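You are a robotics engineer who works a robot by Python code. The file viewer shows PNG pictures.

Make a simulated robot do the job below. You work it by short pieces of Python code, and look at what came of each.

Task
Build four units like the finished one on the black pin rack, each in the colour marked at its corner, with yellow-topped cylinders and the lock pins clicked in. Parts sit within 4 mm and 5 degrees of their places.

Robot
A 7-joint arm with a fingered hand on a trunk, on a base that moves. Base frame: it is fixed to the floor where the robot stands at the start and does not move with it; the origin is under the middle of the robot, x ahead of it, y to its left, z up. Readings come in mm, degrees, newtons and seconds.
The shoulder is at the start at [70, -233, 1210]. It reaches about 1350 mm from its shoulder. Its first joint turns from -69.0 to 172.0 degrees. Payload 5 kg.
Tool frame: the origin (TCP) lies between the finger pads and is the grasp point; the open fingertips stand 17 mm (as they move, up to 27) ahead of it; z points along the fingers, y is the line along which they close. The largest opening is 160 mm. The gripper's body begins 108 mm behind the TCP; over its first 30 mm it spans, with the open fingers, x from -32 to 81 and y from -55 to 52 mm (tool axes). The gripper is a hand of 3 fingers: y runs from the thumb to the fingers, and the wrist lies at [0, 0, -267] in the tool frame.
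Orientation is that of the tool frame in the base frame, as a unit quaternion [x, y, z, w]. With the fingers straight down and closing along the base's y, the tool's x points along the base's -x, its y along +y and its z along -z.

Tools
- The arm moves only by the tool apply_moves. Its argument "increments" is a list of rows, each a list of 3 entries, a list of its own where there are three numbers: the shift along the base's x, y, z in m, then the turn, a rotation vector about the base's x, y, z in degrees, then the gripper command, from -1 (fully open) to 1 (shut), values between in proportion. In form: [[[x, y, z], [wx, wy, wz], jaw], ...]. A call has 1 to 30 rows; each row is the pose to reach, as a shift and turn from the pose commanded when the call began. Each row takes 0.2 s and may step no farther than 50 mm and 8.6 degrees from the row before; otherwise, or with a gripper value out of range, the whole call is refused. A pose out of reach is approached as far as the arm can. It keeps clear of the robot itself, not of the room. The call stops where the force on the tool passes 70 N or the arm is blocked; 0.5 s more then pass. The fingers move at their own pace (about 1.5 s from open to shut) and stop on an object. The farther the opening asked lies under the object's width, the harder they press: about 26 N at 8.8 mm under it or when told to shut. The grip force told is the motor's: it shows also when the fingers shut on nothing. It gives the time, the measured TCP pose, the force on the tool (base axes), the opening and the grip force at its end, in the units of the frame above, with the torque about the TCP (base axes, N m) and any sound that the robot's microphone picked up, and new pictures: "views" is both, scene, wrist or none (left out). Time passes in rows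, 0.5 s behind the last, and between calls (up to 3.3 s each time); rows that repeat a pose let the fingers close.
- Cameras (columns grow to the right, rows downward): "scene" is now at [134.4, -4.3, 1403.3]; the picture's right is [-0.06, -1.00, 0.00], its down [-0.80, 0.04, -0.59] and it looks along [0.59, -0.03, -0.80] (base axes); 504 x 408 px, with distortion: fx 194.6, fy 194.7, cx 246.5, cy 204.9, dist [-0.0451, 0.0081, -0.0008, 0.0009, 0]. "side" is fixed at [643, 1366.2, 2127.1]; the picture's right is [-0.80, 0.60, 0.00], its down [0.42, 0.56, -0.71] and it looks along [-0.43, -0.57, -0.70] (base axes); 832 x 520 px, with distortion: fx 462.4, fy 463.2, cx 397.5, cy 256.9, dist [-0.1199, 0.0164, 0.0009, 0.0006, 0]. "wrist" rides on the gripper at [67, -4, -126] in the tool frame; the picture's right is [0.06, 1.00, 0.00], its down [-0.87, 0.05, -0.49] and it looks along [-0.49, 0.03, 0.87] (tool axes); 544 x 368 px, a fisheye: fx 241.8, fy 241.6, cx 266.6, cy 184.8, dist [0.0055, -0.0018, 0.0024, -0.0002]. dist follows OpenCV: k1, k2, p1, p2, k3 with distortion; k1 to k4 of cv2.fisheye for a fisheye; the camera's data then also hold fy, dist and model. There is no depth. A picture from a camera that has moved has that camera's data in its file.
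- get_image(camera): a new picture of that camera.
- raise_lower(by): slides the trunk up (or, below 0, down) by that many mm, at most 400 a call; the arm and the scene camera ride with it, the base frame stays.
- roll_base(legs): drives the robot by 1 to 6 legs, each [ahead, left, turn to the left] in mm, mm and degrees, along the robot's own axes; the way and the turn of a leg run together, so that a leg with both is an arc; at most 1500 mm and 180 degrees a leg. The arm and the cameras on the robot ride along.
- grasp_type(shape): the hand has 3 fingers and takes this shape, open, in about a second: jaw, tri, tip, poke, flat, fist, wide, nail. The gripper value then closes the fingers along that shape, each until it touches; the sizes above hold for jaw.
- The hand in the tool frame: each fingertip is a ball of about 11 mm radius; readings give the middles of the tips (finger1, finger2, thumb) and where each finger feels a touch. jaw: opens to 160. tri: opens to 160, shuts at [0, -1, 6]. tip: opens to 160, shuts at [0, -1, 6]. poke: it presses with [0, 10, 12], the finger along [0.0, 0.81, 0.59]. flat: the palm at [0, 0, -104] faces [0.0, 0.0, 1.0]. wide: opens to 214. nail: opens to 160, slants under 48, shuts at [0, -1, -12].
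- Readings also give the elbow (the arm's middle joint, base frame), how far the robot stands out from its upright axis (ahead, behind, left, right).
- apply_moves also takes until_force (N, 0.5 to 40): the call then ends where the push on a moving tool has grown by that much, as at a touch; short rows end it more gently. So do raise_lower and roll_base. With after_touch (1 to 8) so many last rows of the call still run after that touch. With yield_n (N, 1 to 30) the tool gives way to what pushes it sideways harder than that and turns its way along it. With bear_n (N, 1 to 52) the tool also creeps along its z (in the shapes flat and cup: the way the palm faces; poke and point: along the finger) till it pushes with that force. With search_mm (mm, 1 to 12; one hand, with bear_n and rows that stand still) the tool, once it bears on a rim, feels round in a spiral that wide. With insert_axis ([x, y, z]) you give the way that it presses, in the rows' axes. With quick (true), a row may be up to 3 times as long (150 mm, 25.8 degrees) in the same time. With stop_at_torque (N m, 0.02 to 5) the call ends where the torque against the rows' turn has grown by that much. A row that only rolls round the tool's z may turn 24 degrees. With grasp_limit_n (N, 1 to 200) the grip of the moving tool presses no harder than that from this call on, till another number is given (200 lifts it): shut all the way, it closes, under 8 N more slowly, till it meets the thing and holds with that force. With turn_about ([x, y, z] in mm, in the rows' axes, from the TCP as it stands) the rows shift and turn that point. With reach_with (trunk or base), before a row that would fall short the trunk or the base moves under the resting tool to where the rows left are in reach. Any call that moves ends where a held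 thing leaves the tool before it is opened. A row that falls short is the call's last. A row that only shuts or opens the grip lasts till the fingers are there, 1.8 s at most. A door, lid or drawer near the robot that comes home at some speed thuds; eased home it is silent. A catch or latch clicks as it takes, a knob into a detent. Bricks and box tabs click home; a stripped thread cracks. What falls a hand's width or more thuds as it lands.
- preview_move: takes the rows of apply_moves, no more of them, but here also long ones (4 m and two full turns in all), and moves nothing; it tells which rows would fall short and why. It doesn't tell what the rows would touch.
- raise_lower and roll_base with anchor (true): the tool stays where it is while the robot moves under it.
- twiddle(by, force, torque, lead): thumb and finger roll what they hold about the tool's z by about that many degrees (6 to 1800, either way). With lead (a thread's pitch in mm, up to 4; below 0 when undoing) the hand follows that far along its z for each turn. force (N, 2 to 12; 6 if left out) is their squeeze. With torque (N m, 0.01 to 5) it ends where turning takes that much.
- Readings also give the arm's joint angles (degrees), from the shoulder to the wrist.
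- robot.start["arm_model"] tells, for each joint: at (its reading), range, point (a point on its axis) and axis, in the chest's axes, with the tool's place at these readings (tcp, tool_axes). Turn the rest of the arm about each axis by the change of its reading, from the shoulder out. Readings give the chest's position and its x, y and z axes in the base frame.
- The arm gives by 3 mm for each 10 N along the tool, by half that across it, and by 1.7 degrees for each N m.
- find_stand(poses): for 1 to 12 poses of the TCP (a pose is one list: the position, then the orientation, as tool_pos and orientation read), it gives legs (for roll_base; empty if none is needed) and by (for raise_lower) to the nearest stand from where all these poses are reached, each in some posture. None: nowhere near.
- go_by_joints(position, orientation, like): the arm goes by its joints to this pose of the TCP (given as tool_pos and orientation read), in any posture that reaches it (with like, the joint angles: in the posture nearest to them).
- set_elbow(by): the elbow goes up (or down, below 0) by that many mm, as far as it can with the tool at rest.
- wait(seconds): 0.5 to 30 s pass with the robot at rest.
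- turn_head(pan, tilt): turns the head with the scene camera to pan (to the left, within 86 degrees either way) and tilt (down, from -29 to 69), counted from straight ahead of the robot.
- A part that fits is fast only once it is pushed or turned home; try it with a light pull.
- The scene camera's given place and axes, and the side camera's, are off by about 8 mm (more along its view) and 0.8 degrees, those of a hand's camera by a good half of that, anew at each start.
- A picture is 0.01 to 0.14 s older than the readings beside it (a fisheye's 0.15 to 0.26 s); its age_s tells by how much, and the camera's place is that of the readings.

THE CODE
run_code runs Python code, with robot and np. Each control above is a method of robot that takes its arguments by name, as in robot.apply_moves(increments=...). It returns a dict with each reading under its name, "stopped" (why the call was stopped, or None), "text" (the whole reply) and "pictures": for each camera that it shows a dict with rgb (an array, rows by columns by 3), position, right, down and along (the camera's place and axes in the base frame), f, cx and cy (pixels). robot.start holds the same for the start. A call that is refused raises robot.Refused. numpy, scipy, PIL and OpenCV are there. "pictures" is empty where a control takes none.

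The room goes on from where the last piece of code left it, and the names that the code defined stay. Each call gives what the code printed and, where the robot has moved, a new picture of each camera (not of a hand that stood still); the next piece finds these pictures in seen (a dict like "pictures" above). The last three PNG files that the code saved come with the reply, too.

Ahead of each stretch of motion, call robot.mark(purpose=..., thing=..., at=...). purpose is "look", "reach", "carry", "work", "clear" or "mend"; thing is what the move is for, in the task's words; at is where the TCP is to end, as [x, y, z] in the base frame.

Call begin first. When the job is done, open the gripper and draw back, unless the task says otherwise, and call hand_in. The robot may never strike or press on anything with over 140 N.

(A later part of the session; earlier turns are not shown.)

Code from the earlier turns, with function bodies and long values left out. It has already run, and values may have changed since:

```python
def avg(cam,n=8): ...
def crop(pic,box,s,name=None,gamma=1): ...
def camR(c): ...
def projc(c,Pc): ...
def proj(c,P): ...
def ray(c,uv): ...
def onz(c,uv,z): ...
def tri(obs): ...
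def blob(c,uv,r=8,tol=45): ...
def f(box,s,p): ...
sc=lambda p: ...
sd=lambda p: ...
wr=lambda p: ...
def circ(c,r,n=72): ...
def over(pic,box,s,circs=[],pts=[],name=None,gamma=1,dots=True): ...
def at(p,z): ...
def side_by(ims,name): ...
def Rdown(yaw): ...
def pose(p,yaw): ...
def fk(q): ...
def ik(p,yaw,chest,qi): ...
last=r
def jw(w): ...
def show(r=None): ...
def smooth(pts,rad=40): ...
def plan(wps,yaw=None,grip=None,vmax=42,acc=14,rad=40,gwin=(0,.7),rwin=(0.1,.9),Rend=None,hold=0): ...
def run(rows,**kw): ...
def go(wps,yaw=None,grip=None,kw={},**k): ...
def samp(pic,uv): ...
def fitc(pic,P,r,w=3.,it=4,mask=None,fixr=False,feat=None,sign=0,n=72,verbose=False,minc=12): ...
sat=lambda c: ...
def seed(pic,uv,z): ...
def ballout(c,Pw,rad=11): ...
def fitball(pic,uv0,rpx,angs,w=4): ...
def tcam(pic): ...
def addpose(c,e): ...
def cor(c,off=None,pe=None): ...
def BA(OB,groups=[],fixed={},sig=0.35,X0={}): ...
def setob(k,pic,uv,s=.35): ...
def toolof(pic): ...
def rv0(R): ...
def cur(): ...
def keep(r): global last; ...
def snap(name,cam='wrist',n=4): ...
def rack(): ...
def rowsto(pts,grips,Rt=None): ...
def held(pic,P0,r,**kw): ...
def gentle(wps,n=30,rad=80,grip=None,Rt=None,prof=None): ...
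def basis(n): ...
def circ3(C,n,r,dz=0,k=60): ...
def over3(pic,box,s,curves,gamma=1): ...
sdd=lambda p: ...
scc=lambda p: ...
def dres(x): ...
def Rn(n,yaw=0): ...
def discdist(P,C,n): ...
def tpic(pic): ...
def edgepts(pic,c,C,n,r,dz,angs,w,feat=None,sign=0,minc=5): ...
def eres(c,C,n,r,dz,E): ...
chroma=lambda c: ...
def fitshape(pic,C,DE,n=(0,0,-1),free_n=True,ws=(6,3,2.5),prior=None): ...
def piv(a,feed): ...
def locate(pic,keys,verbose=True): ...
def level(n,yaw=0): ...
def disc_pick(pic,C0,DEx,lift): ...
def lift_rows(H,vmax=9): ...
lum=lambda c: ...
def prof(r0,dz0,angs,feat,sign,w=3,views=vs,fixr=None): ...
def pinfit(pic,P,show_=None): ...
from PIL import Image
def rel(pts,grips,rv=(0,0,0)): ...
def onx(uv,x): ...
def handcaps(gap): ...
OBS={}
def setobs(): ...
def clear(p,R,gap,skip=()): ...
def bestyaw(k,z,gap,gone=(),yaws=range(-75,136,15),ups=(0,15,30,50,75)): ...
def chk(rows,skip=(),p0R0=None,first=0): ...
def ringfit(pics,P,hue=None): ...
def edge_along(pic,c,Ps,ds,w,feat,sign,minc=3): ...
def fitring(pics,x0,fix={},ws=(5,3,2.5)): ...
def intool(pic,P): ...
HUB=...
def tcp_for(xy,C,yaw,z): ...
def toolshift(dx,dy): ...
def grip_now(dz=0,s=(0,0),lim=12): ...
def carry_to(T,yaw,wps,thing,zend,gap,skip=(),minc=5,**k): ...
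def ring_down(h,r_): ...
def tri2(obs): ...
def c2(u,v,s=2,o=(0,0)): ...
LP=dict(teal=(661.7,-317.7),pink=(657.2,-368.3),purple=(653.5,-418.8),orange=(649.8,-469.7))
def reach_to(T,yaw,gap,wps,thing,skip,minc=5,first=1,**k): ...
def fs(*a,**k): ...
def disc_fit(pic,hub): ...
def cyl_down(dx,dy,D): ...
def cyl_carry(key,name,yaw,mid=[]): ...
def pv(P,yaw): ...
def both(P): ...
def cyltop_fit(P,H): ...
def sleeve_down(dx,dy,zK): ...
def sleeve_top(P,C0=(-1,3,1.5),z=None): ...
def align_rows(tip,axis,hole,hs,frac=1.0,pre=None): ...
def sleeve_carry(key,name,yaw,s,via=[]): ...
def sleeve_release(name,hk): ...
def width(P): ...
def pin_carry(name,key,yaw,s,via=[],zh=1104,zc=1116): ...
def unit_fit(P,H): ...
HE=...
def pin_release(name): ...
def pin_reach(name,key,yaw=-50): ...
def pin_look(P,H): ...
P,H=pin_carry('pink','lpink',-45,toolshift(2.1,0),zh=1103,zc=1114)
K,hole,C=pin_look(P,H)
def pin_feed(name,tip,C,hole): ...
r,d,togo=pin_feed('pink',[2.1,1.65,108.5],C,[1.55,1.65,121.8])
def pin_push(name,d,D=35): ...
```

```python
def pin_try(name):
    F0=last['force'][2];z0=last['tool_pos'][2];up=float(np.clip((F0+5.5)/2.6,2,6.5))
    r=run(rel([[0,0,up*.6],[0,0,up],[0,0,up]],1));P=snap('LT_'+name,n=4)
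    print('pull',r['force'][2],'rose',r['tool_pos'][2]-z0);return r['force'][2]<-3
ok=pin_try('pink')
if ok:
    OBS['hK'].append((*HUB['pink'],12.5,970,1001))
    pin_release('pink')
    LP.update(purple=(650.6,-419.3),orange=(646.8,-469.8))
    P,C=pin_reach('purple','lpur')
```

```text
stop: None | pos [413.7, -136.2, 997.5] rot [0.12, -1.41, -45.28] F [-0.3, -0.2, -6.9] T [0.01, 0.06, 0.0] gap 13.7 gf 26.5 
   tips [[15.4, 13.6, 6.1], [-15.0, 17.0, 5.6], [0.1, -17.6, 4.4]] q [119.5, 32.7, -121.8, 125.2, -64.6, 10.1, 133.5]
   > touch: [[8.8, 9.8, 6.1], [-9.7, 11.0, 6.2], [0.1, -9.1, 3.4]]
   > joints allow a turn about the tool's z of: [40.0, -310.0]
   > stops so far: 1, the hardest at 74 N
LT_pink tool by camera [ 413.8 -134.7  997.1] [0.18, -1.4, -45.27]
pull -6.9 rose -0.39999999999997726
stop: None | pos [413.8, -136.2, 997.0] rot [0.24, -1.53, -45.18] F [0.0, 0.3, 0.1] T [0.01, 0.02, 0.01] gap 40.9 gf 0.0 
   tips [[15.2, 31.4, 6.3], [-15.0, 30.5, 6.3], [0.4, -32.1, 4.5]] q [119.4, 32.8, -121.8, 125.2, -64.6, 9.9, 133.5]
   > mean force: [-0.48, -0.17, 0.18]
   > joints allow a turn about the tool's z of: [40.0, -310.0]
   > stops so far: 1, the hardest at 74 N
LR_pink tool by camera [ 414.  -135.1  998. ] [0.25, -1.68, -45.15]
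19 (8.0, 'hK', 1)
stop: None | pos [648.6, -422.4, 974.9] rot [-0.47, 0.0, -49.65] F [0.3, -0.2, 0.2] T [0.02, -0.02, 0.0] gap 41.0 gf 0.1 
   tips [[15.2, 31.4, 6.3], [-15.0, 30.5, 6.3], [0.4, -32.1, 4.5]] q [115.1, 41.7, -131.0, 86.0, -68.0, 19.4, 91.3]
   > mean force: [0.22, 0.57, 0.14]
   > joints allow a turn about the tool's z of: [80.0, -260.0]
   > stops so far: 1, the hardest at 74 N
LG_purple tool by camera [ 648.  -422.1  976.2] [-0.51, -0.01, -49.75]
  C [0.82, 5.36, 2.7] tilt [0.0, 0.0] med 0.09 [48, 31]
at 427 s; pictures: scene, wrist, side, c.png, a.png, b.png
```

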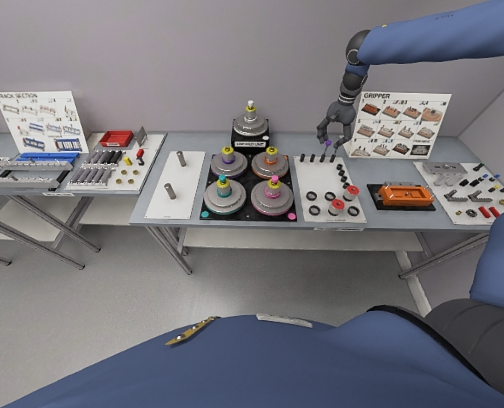

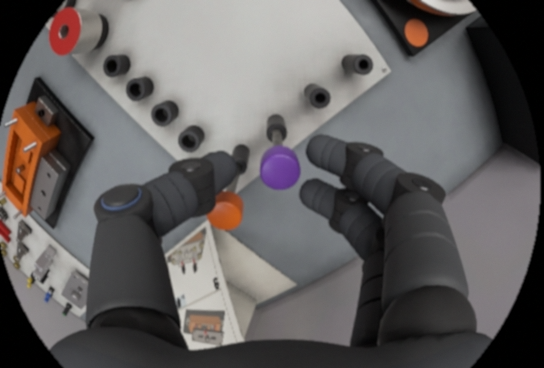

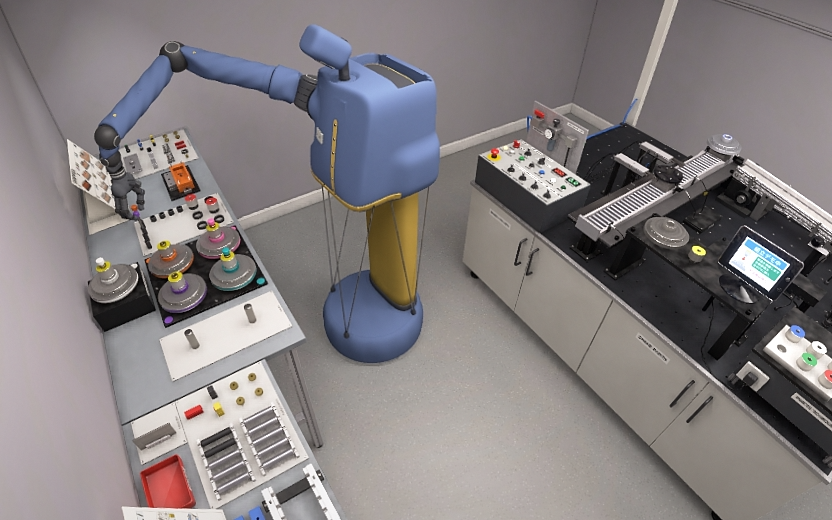

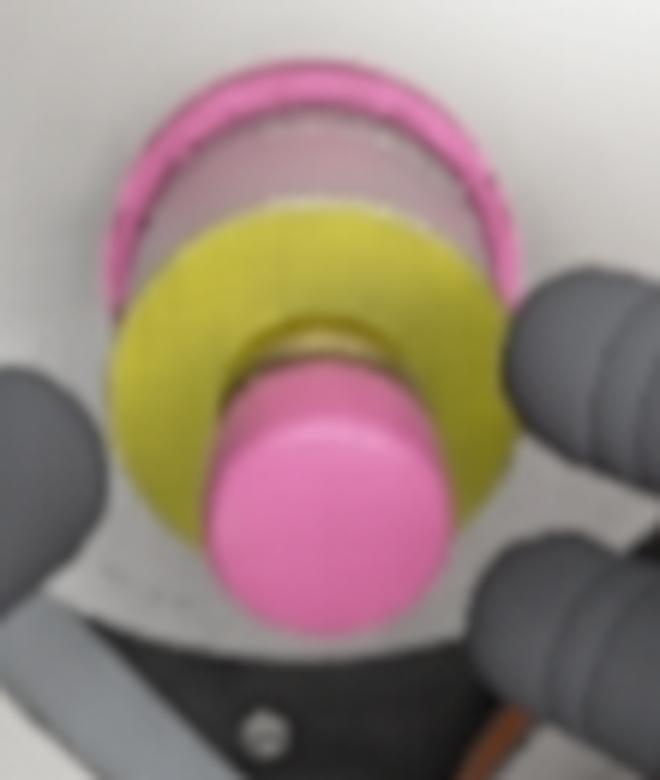

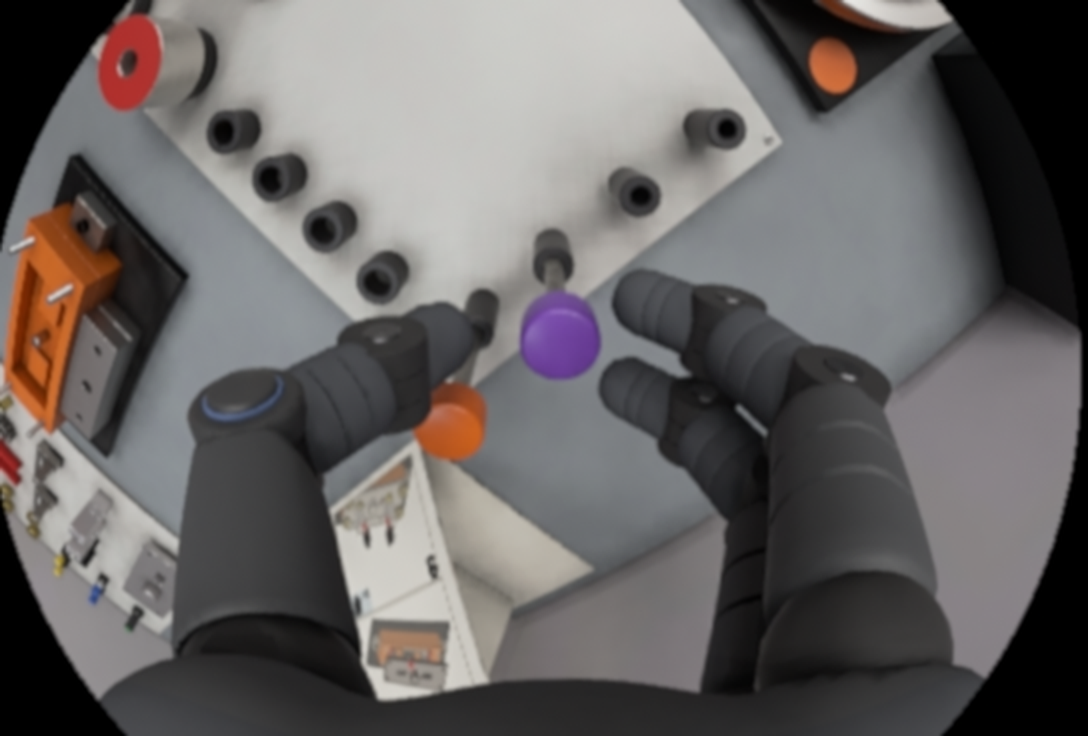

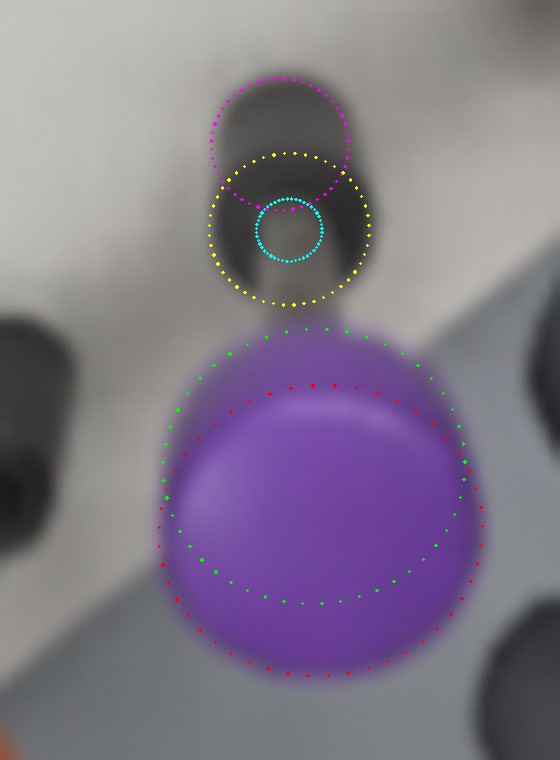

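```python
P,H=pin_carry('purple','lpur',-45,toolshift(1.6,2.3)+[0,0,-3],zh=1103,zc=1114)
K,hole,C=pin_look(P,H)
```

```text
stop: None | pos [647.4, -420.4, 973.3] rot [-0.47, 0.0, -49.65] F [-0.1, 0.1, -0.3] T [0.02, -0.02, 0.01] gap 30.6 gf 0.1 
   tips [[15.3, 23.3, 4.6], [-15.5, 20.0, 5.3], [0.0, -20.8, 1.5]] q [114.8, 41.6, -130.9, 86.0, -67.9, 19.2, 91.6]
   > joints allow a turn about the tool's z of: [80.0, -270.0]
   > stops so far: 1, the hardest at 74 N
stop: None | pos [647.6, -420.3, 973.3] rot [-0.35, 0.12, -49.65] F [0.7, 0.2, -0.8] T [0.01, 0.01, -0.02] gap 16.2 gf 18.2 
   tips [[14.4, 17.4, 6.3], [-15.1, 18.9, 5.7], [0.0, -21.0, 4.4]] q [114.8, 41.6, -130.9, 86.0, -67.9, 19.2, 91.6]
   > mean force: [-0.09, -0.13, 0.2]
   > touch: [[7.7, 11.6, 7.3], [-9.1, 10.7, 5.6], [-0.3, -10.1, 4.8]]
   > joints allow a turn about the tool's z of: [80.0, -270.0]
   > stops so far: 1, the hardest at 74 N
24 (15.6, 'lora', 0)
stop: None | pos [621.7, 41.2, 1104.8] rot [0.35, 0.12, -45.03] F [-0.2, -0.7, -1.1] T [0.0, -0.03, -0.02] gap 15.2 gf 25.9 
   tips [[15.0, 16.4, 4.4], [-15.3, 18.3, 5.9], [0.0, -16.7, 4.3]] q [118.2, 10.8, -116.7, 85.6, -70.8, 28.9, 118.7]
   > mean force: [-0.26, -0.05, -0.54]
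   > touch: [[8.7, 11.5, 5.5], [-10.2, 11.9, 6.0], [-0.7, -8.4, 4.0]]
   > joints allow a turn about the tool's z of: [50.0, -310.0]
   > stops so far: 1, the hardest at 74 N
L_purple tool by camera [ 620.6   41.2 1103.7] [0.43, 0.13, -45.1]
  hub in tool [-1.16, 3.08, 165.66] expected [-1.8, 3.04, 168.41] med 0.05 [89]
  cyl [-0.48, 2.34, 130.63] 0.07 flange [0.89, 2.26, 124.62] 0.09
  C [-0.18, 3.35, -3.52] tilt [0.0, 0.0] med 0.1 [46, 15]
hole [ -0.4   2.4 122.6] px [[301.6 304.5]
 [325.5 371.2]
 [330.4 301.1]]
at 435 s; pictures: scene, wrist, side, a.png, b.png
```

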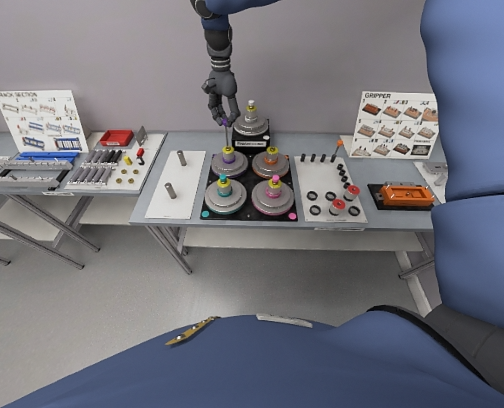

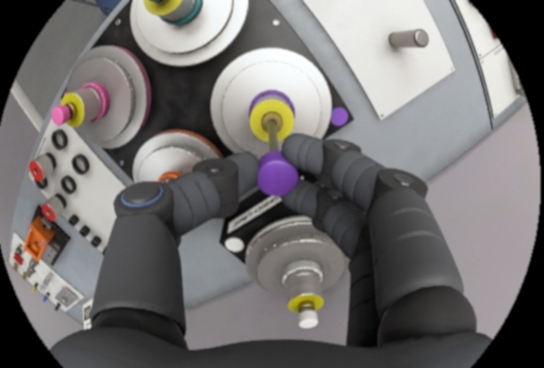

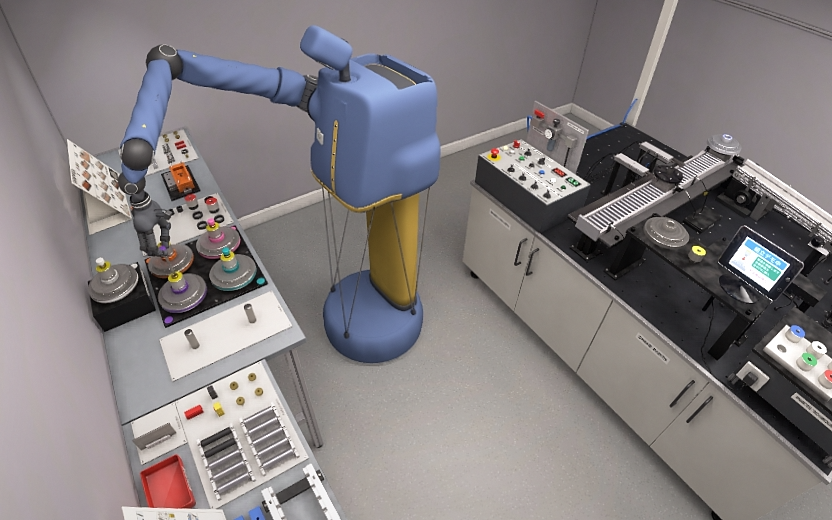

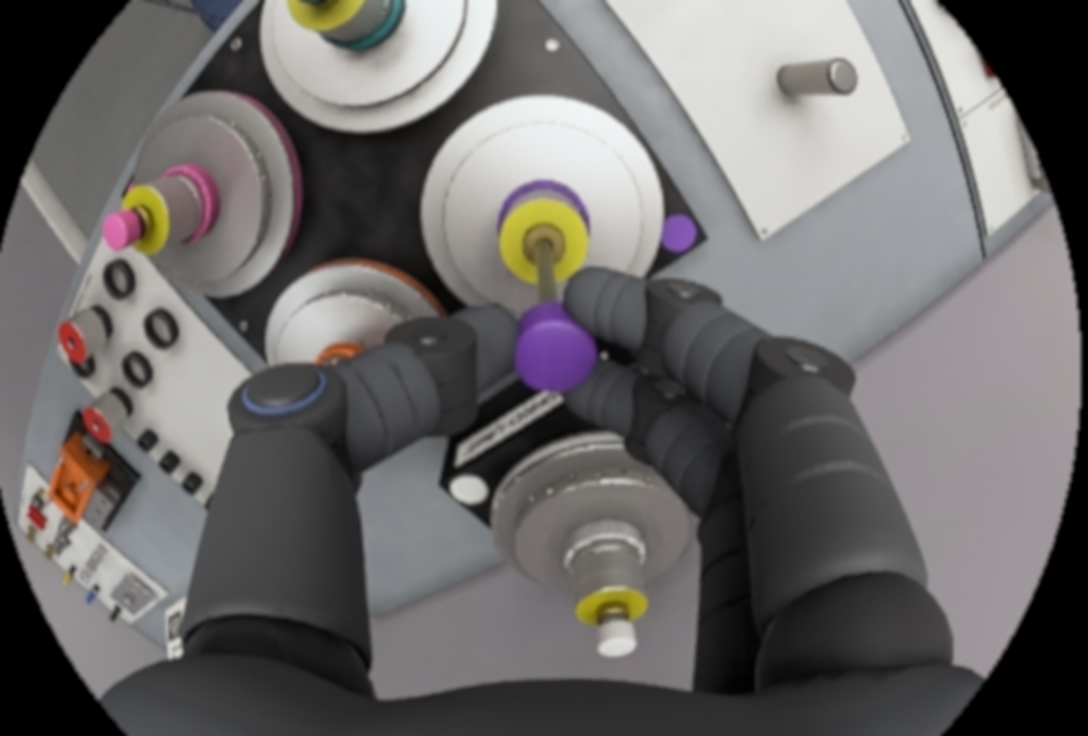

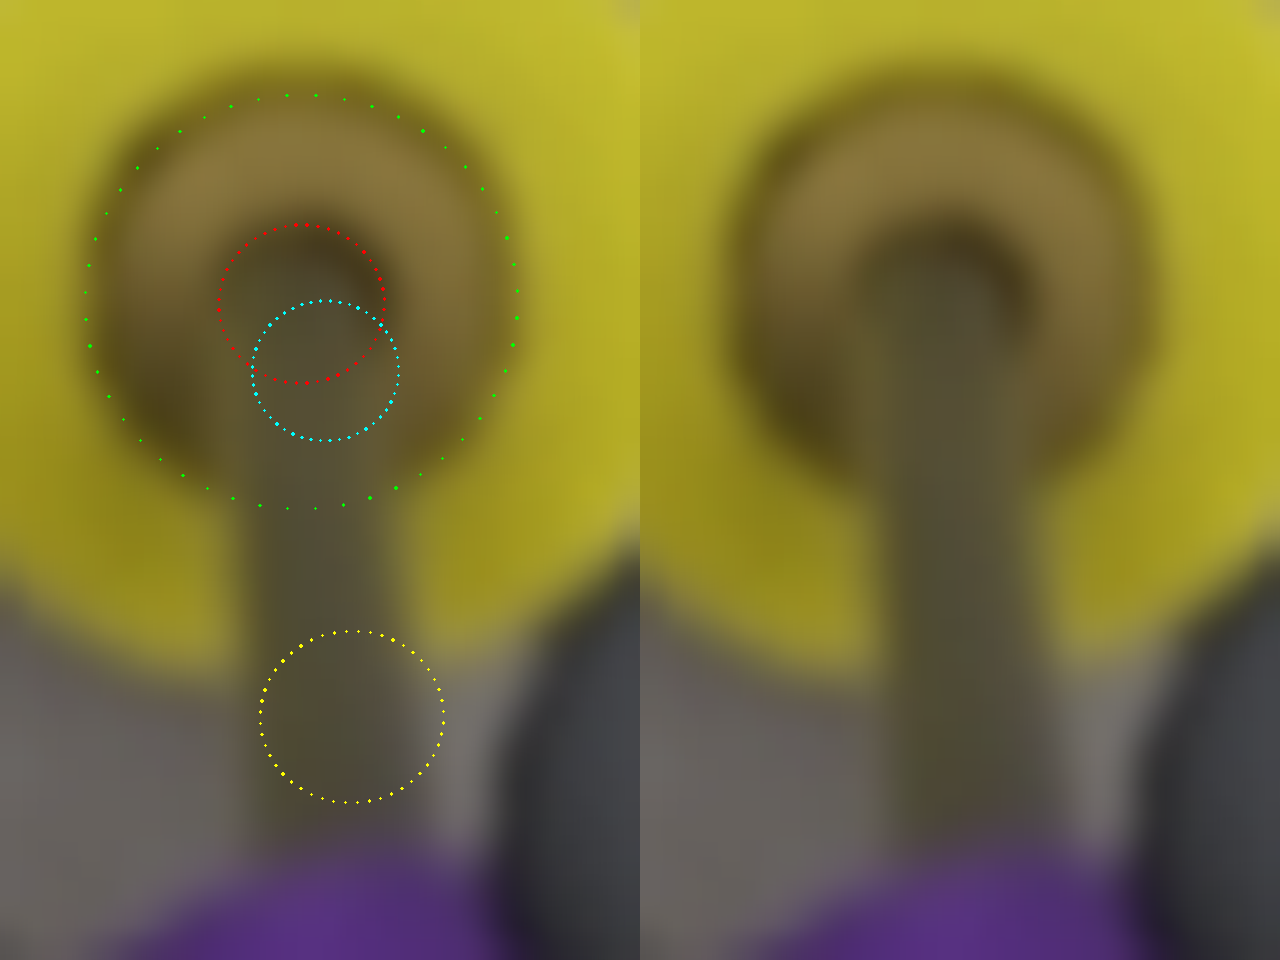

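```python
print(cur() if callable(cur) else cur)
print(C,hole)
```

```text
(array([ 620.6,   41.2, 1103.7]), Rotation.from_matrix(array([[-0.7,  0.7,  0. ],
                            [ 0.7,  0.7,  0. ],
                            [ 0. ,  0. , -1. ]])))
[-0.2  3.4 -3.5] [ -0.4   2.4 122.6]
at 435 s; pictures: none, as the robot has not moved
```

```python
robot.mark(purpose='work',thing='purple lock pin',at=[621,41,1030])
r,d,togo=pin_feed('purple',[2.1,2.3,108.5],C,[-.1,2.5,122.6])
print(r['text'])
```

```text
turn [-0.9 -1.2 -0. ] shift [ -0.5   0.4 -14.1]
stop: None | pos [622.4, 41.2, 1026.9] rot [-0.24, -1.18, -45.03] F [-0.3, -0.3, 0.2] T [0.04, 0.02, 0.0] gap 14.5 gf 26.6 
   tips [[15.0, 16.4, 4.4], [-14.8, 17.2, 6.4], [0.0, -16.7, 4.3]] q [113.8, 10.2, -118.8, 87.0, -67.3, 23.2, 121.1]
   > touch: [[8.3, 10.7, 6.1], [-10.0, 11.9, 6.5], [-0.1, -9.0, 5.3]]
   > joints allow a turn about the tool's z of: [50.0, -310.0]
   > stops so far: 1, the hardest at 74 N
LF_purple tool by camera [ 622.3   41.2 1027.2] [-0.12, -1.08, -45.19]
  hub in tool [0.4, 3.77, 91.76] expected [1.85, 2.45, 91.92] med 0.06 [89]
  cyl [0.09, 2.78, 56.74] 0.1 flange [1.8, 2.9, 50.74] 0.26
  C [-0.44, 2.83, -3.17] tilt [0.0, 0.0] med 0.08 [46, 15]
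head off axis [-0.7  0.8] to go 31.43273461124312
clock: 438.9
tool_pos: [622.4, 41.2, 1026.9]
orientation: [0.383, 0.924, -0.002, 0.01]
force: [-0.3, -0.3, 0.2]
torque: [0.04, 0.02, 0.0]
finger_gap: 14.5
grasp_force: 26.6
shape: jaw
fingertips: [[15.0, 16.4, 4.4], [-14.8, 17.2, 6.4], [0.0, -16.7, 4.3]]
touch: [[8.3, 10.7, 6.1], [-10.0, 11.9, 6.5], [-0.1, -9.0, 5.3]]
joint angles: [113.8, 10.2, -118.8, 87.0, -67.3, 23.2, 121.1]
elbow: [382.0, -298.6, 1521.2]
joints allow a turn about the tool's z of: [50.0, -310.0]
trunk travel left (down, up): [-702.0, 238.0]
robot x, y, heading: [-214.8, 0.4, 0.2]
stands out: [901.0, 280.0, 280.0, 395.0]
chest position: [-204.0, -4.5, 1310.7]
chest axes: [[1.0, 0.0054, -0.0054], [-0.0054, 1.0, 0.002], [0.0054, -0.002, 1.0]]
head pan, tilt: [-3.2, 53.4]
stops so far: 1, the hardest at 74 N
at 439 s; pictures: scene, wrist, side, a.png
```

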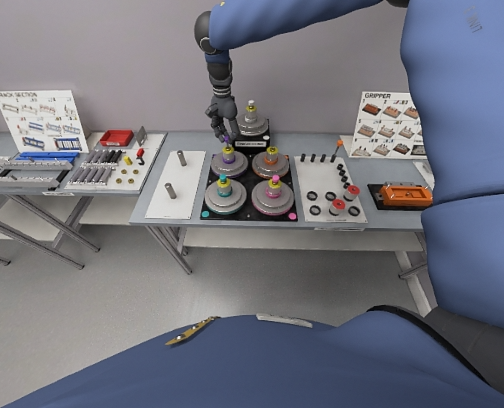

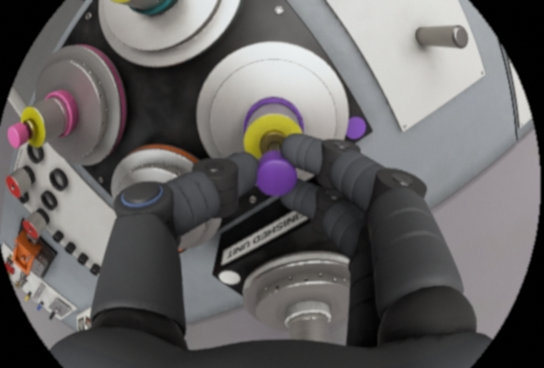

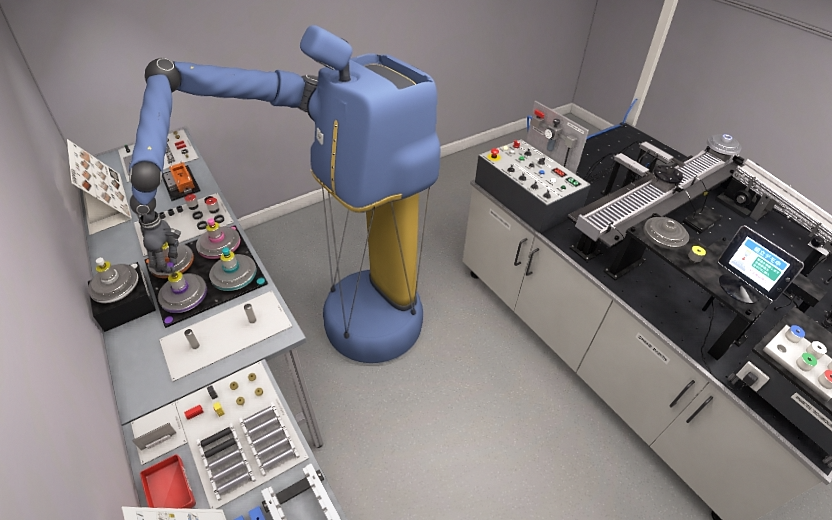

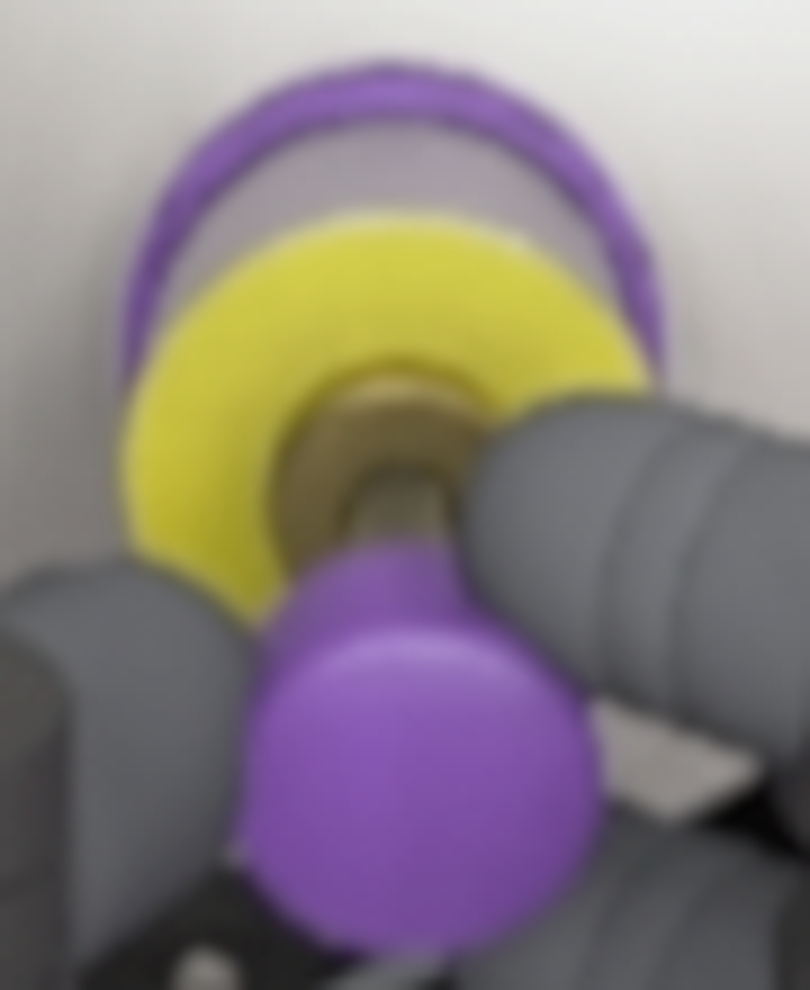

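```python
r=pin_push('purple',d,35)
```

```text
stop: None | pos [622.7, 43.0, 997.9] rot [-0.24, -1.29, -45.03] F [-0.2, -0.2, 9.1] T [-0.02, 0.0, 0.01] gap 14.6 gf 26.3 
   tips [[14.8, 14.7, 4.9], [-14.9, 17.0, 5.1], [0.0, -16.7, 4.3]] q [111.8, 9.8, -119.8, 86.7, -65.7, 21.5, 121.5]
   > touch: [[9.0, 11.2, 4.9], [-10.7, 11.9, 4.7], [0.6, -9.3, 5.5]]
   > joints allow a turn about the tool's z of: [50.0, -310.0]
   > heard: snap
   > stops so far: 1, the hardest at 74 N
LP_purple tool by camera [621.7  43.4 997.4] [-0.17, -1.24, -45.08]
  hub in tool [-0.04, 1.92, 61.37] expected [-0.5, 1.39, 62.15] med 0.07 [89]
  C [-1.33, 3.23, -1.76] tilt [0.0, 0.0] med 0.1 [46, 15]
head top over hub 63.135651444101086
at 442 s; pictures: scene, wrist, side, a.png
```

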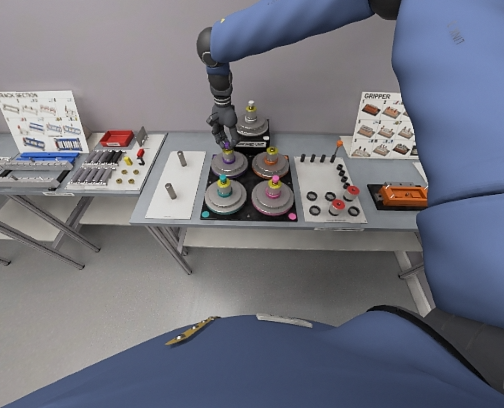

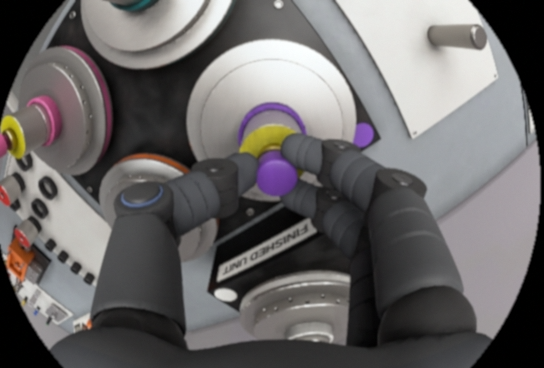

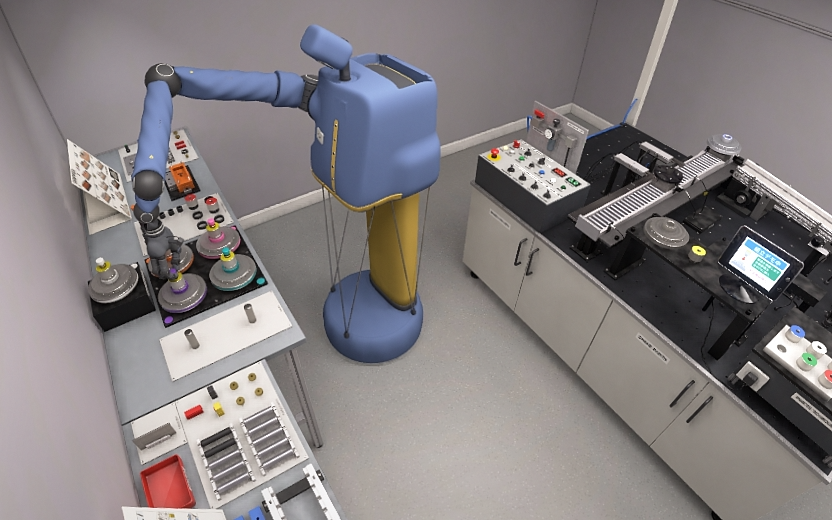

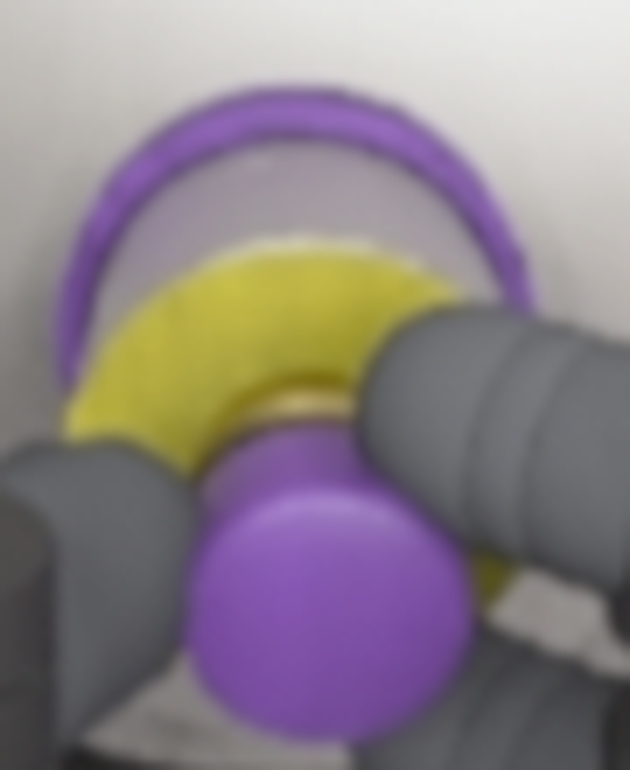

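```python
ok=pin_try('purple');print(ok)
if ok:
    OBS['hP'].append((*HUB['purple'],12.5,970,1001)); pin_release('purple')
```

```text
stop: None | pos [622.4, 42.9, 998.3] rot [-0.24, -1.18, -45.03] F [0.8, -0.5, -2.0] T [-0.05, -0.01, -0.01] gap 14.6 gf 25.5 
   tips [[14.8, 14.7, 4.9], [-14.9, 17.0, 5.1], [0.0, -16.7, 4.3]] q [111.9, 9.9, -119.7, 86.9, -65.9, 21.5, 121.6]
   > touch: [[9.3, 11.4, 4.8], [-10.3, 11.0, 4.7], [-0.2, -9.2, 4.3]]
   > joints allow a turn about the tool's z of: [50.0, -310.0]
   > stops so far: 1, the hardest at 74 N
LT_purple tool by camera [621.5  41.9 998.1] [-0.3, -1.06, -45.17]
pull -2.0 rose 0.39999999999997726
False
at 442 s; pictures: scene, wrist, side
```

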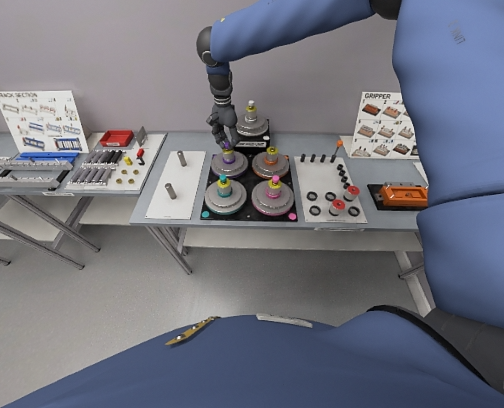

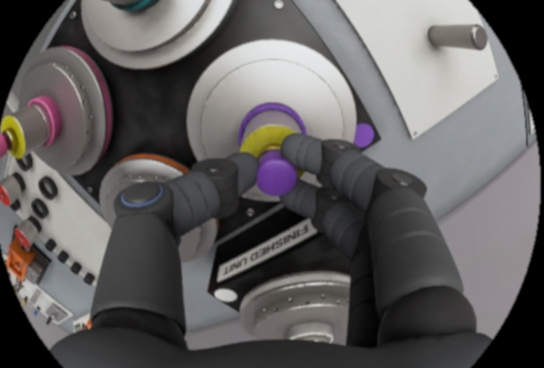

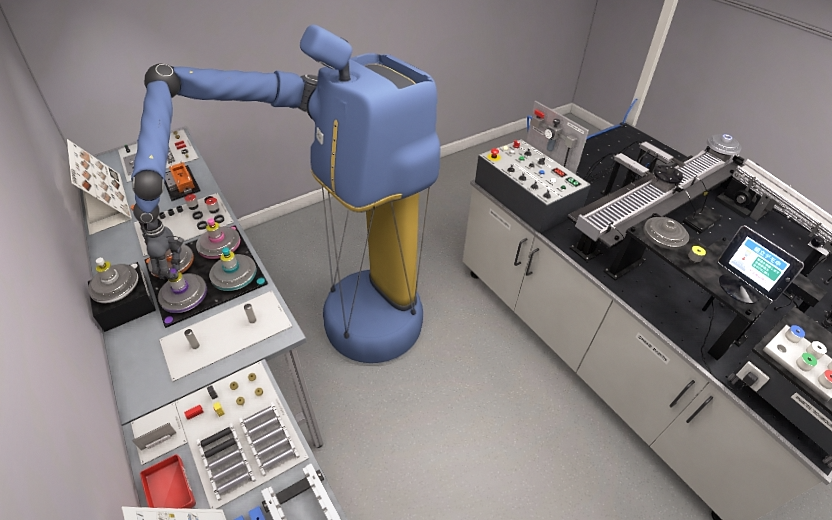

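```python
z0=last['tool_pos'][2]
r=run(rel([[0,0,2],[0,0,2]],1));P=snap('LT2_purple',n=4)
print('pull',r['force'][2],'rose',r['tool_pos'][2]-z0)
if r['force'][2]<-3.5:
    OBS['hP'].append((*HUB['purple'],12.5,970,1001)); pin_release('purple')
```

```text
stop: None | pos [622.1, 42.2, 997.2] rot [-0.35, -1.06, -44.92] F [-0.6, -0.1, -5.1] T [-0.03, 0.03, -0.02] gap 14.2 gf 26.2 
   tips [[14.8, 14.7, 4.9], [-14.9, 17.0, 5.1], [0.0, -16.7, 4.3]] q [111.9, 9.9, -119.6, 86.9, -66.0, 21.6, 121.5]
   > touch: [[9.0, 11.0, 5.5], [-10.4, 12.1, 4.8], [0.5, -8.5, 5.6]]
   > joints allow a turn about the tool's z of: [50.0, -310.0]
   > stops so far: 1, the hardest at 74 N
LT2_purple tool by camera [621.4  41.8 998.4] [-0.33, -0.99, -45.17]
pull -5.1 rose -1.099999999999909
stop: None | pos [622.4, 42.3, 996.8] rot [-0.24, -1.18, -45.03] F [-0.3, 0.1, -0.3] T [-0.01, -0.01, -0.01] gap 41.0 gf 0.0 
   tips [[15.0, 31.1, 6.6], [-14.6, 30.6, 5.5], [0.0, -31.9, 4.9]] q [111.8, 9.9, -119.6, 86.8, -65.9, 21.4, 121.5]
   > mean force: [-0.41, -0.21, 0.34]
   > joints allow a turn about the tool's z of: [50.0, -310.0]
   > stops so far: 1, the hardest at 74 N
LR_purple tool by camera [621.8  41.9 998.1] [-0.22, -1.09, -45.19]
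at 445 s; pictures: scene, wrist, side, c.png
```

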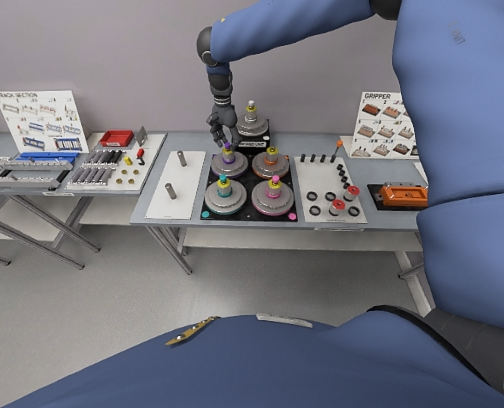

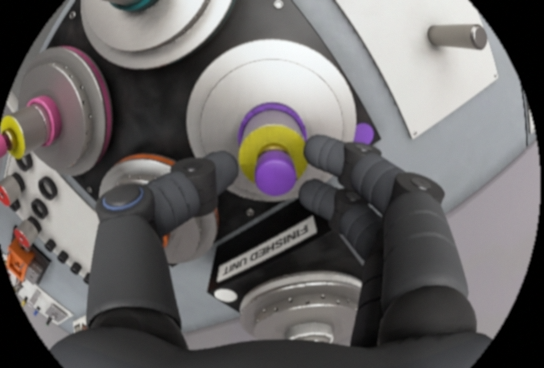

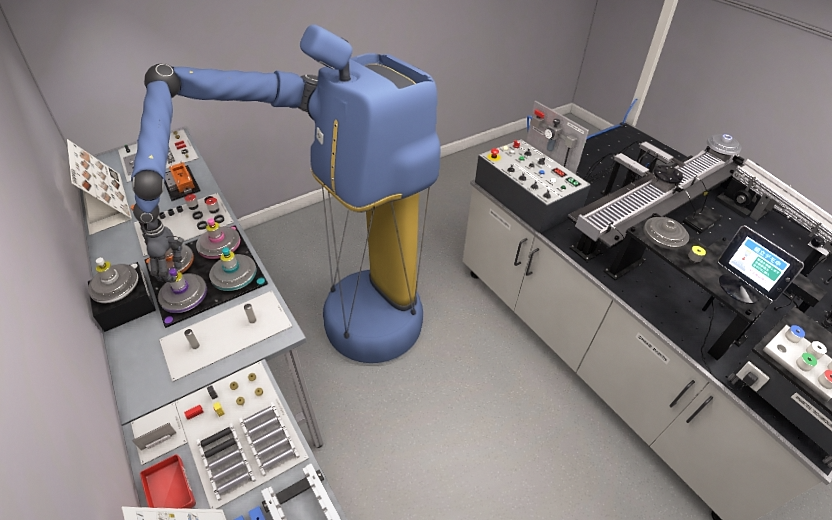

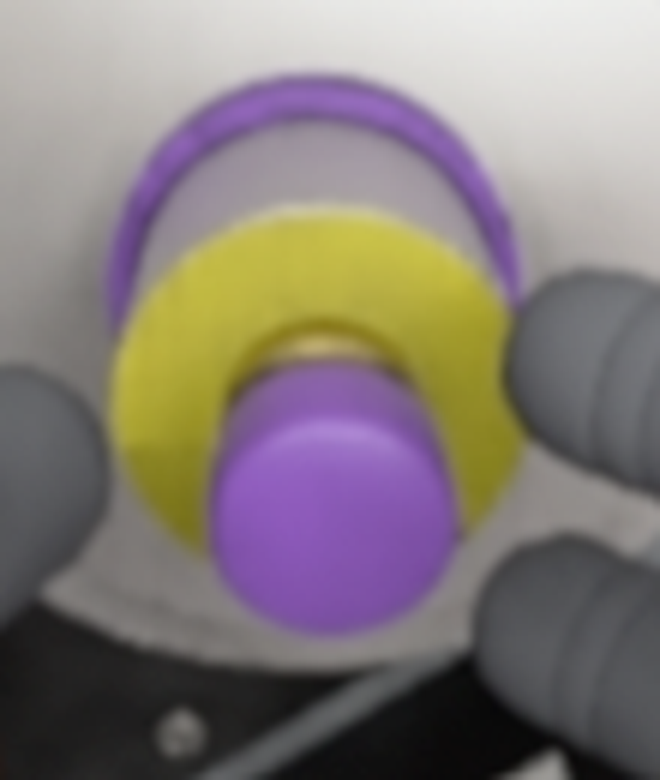

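```python
P,C=pin_reach('orange','lora');print(C)
```

```text
22 (8.2, 'hP', 1)
stop: None | pos [644.6, -470.7, 973.1] rot [-0.12, -0.35, -49.65] F [0.3, 0.6, 0.1] T [-0.01, 0.01, 0.02] gap 39.7 gf 0.0 
   tips [[15.2, 31.2, 6.7], [-15.2, 30.8, 7.2], [0.0, -31.9, 4.9]] q [114.2, 45.4, -129.6, 84.2, -69.8, 18.1, 86.2]
   > mean force: [0.01, -0.05, -0.15]
   > joints allow a turn about the tool's z of: [90.0, -260.0]
   > stops so far: 1, the hardest at 74 N
LG_orange tool by camera [ 644.4 -469.8  974.4] [-0.06, -0.37, -49.68]
  C [0.14, 3.99, -0.99] tilt [0.0, 0.0] med 0.11 [48, 31]
[ 0.1  4.  -1. ]
at 449 s; pictures: scene, wrist, side, a.png, b.png
```

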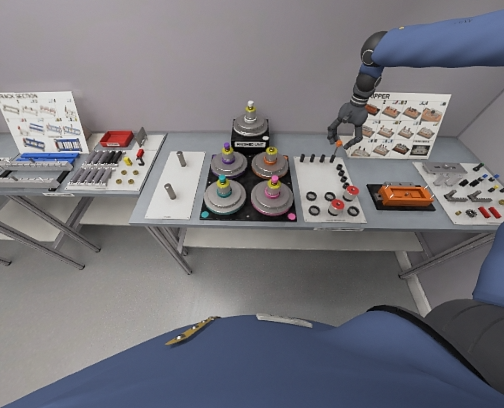

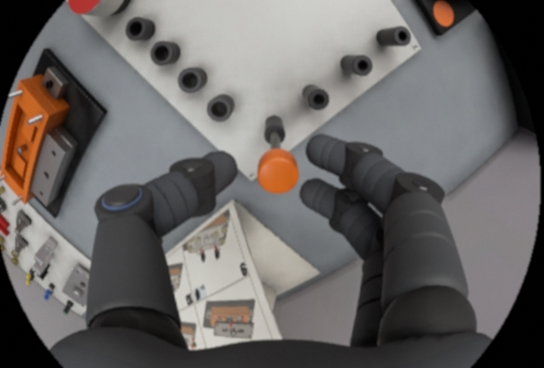

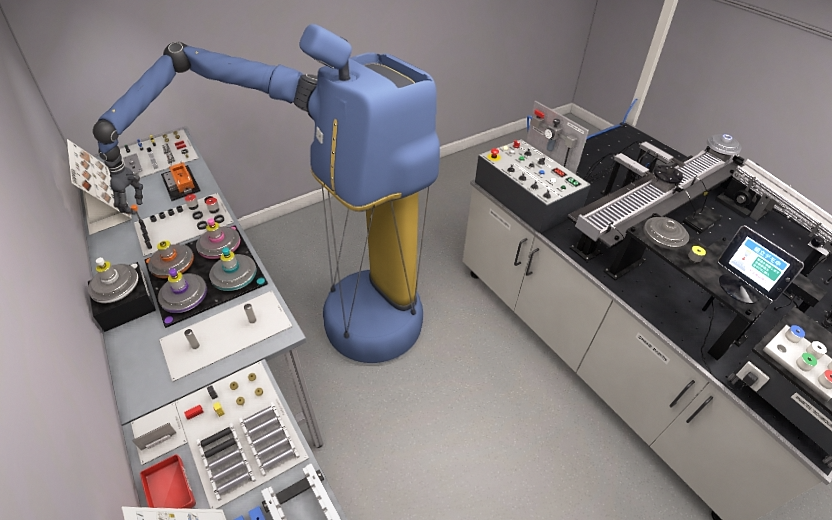

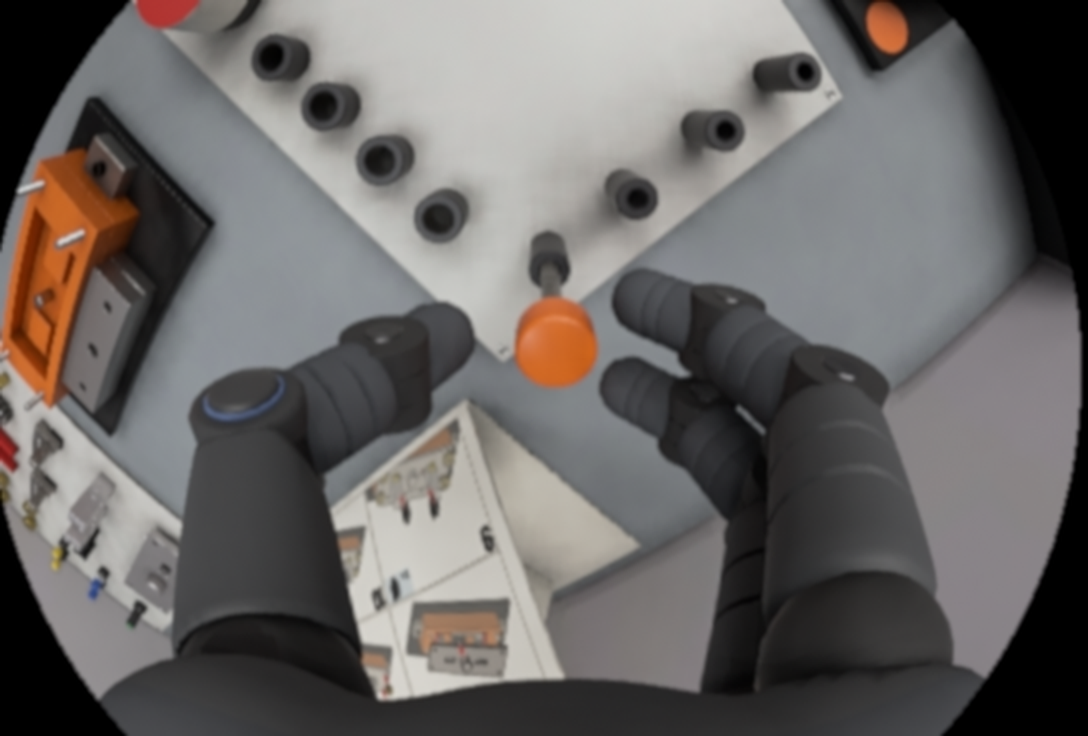

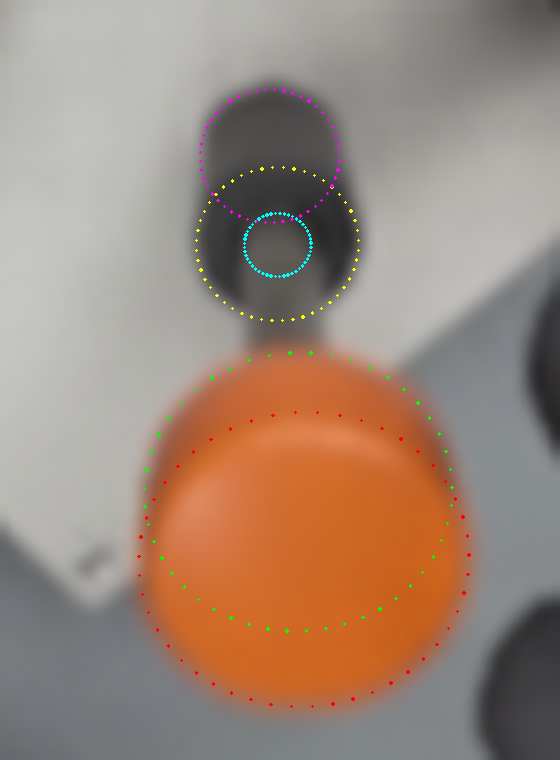

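```python
P,H=pin_carry('orange','lora',-45,toolshift(C[0]+.5,C[1]-3.1)+np.array([0,0,0.]),zh=1103,zc=1114)
K,hole,C=pin_look(P,H)
```

```text
stop: None | pos [644.7, -469.8, 974.8] rot [-0.12, -0.35, -49.65] F [-0.2, -0.3, 0.1] T [0.01, 0.01, 0.03] gap 34.5 gf 9.5 
   tips [[14.8, 25.1, 4.7], [-15.0, 25.5, 4.9], [-0.1, -25.3, 3.1]] q [114.2, 45.3, -129.5, 84.2, -69.8, 18.1, 86.3]
   > joints allow a turn about the tool's z of: [90.0, -260.0]
   > stops so far: 1, the hardest at 74 N
stop: None | pos [643.6, -470.5, 975.0] rot [-0.12, -0.47, -49.65] F [0.6, 1.6, 0.7] T [0.06, -0.05, 0.01] gap 13.9 gf 25.6 
   tips [[15.5, 17.4, 5.6], [-14.3, 17.1, 5.7], [-0.1, -15.9, 3.2]] q [114.3, 45.5, -129.5, 84.4, -69.9, 18.0, 86.4]
   > mean force: [0.08, 0.11, 0.18]
   > touch: [[8.9, 11.7, 6.0], [-8.1, 12.7, 6.4], [0.1, -7.5, 4.2]]
   > joints allow a turn about the tool's z of: [90.0, -260.0]
   > stops so far: 1, the hardest at 74 N
20 (63.3, 'lora', 0)
stop: None | pos [605.7, -152.8, 1105.8] rot [0.12, 0.47, -45.18] F [-0.2, -0.5, -0.8] T [0.02, 0.02, -0.01] gap 14.1 gf 26.0 
   tips [[15.5, 17.4, 5.6], [-14.3, 17.1, 5.7], [-0.1, -15.9, 3.2]] q [120.3, 27.7, -119.5, 95.1, -73.3, 25.2, 109.7]
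   > mean force: [0.05, 0.24, -0.65]
   > touch: [[8.6, 11.8, 5.6], [-9.1, 13.1, 5.9], [0.1, -8.3, 4.4]]
   > joints allow a turn about the tool's z of: [60.0, -290.0]
   > stops so far: 1, the hardest at 74 N
L_orange tool by camera [ 607.2 -152.8 1105.8] [0.16, 0.42, -45.16]
  hub in tool [-0.55, 3.9, 166.81] expected [-2.13, 3.48, 170.48] med 0.05 [89]
  cyl [-1.29, 3.24, 131.82] 0.11 flange [0.09, 3.18, 125.81] 0.12
  C [0.36, 3.82, -2.55] tilt [0.0, 0.0] med 0.12 [46, 16]
hole [ -1.2   3.2 123.8] px [[316.1 313.8]
 [335.4 361.6]
 [340.4 291.4]]
at 457 s; pictures: scene, wrist, side, a.png, b.png
```

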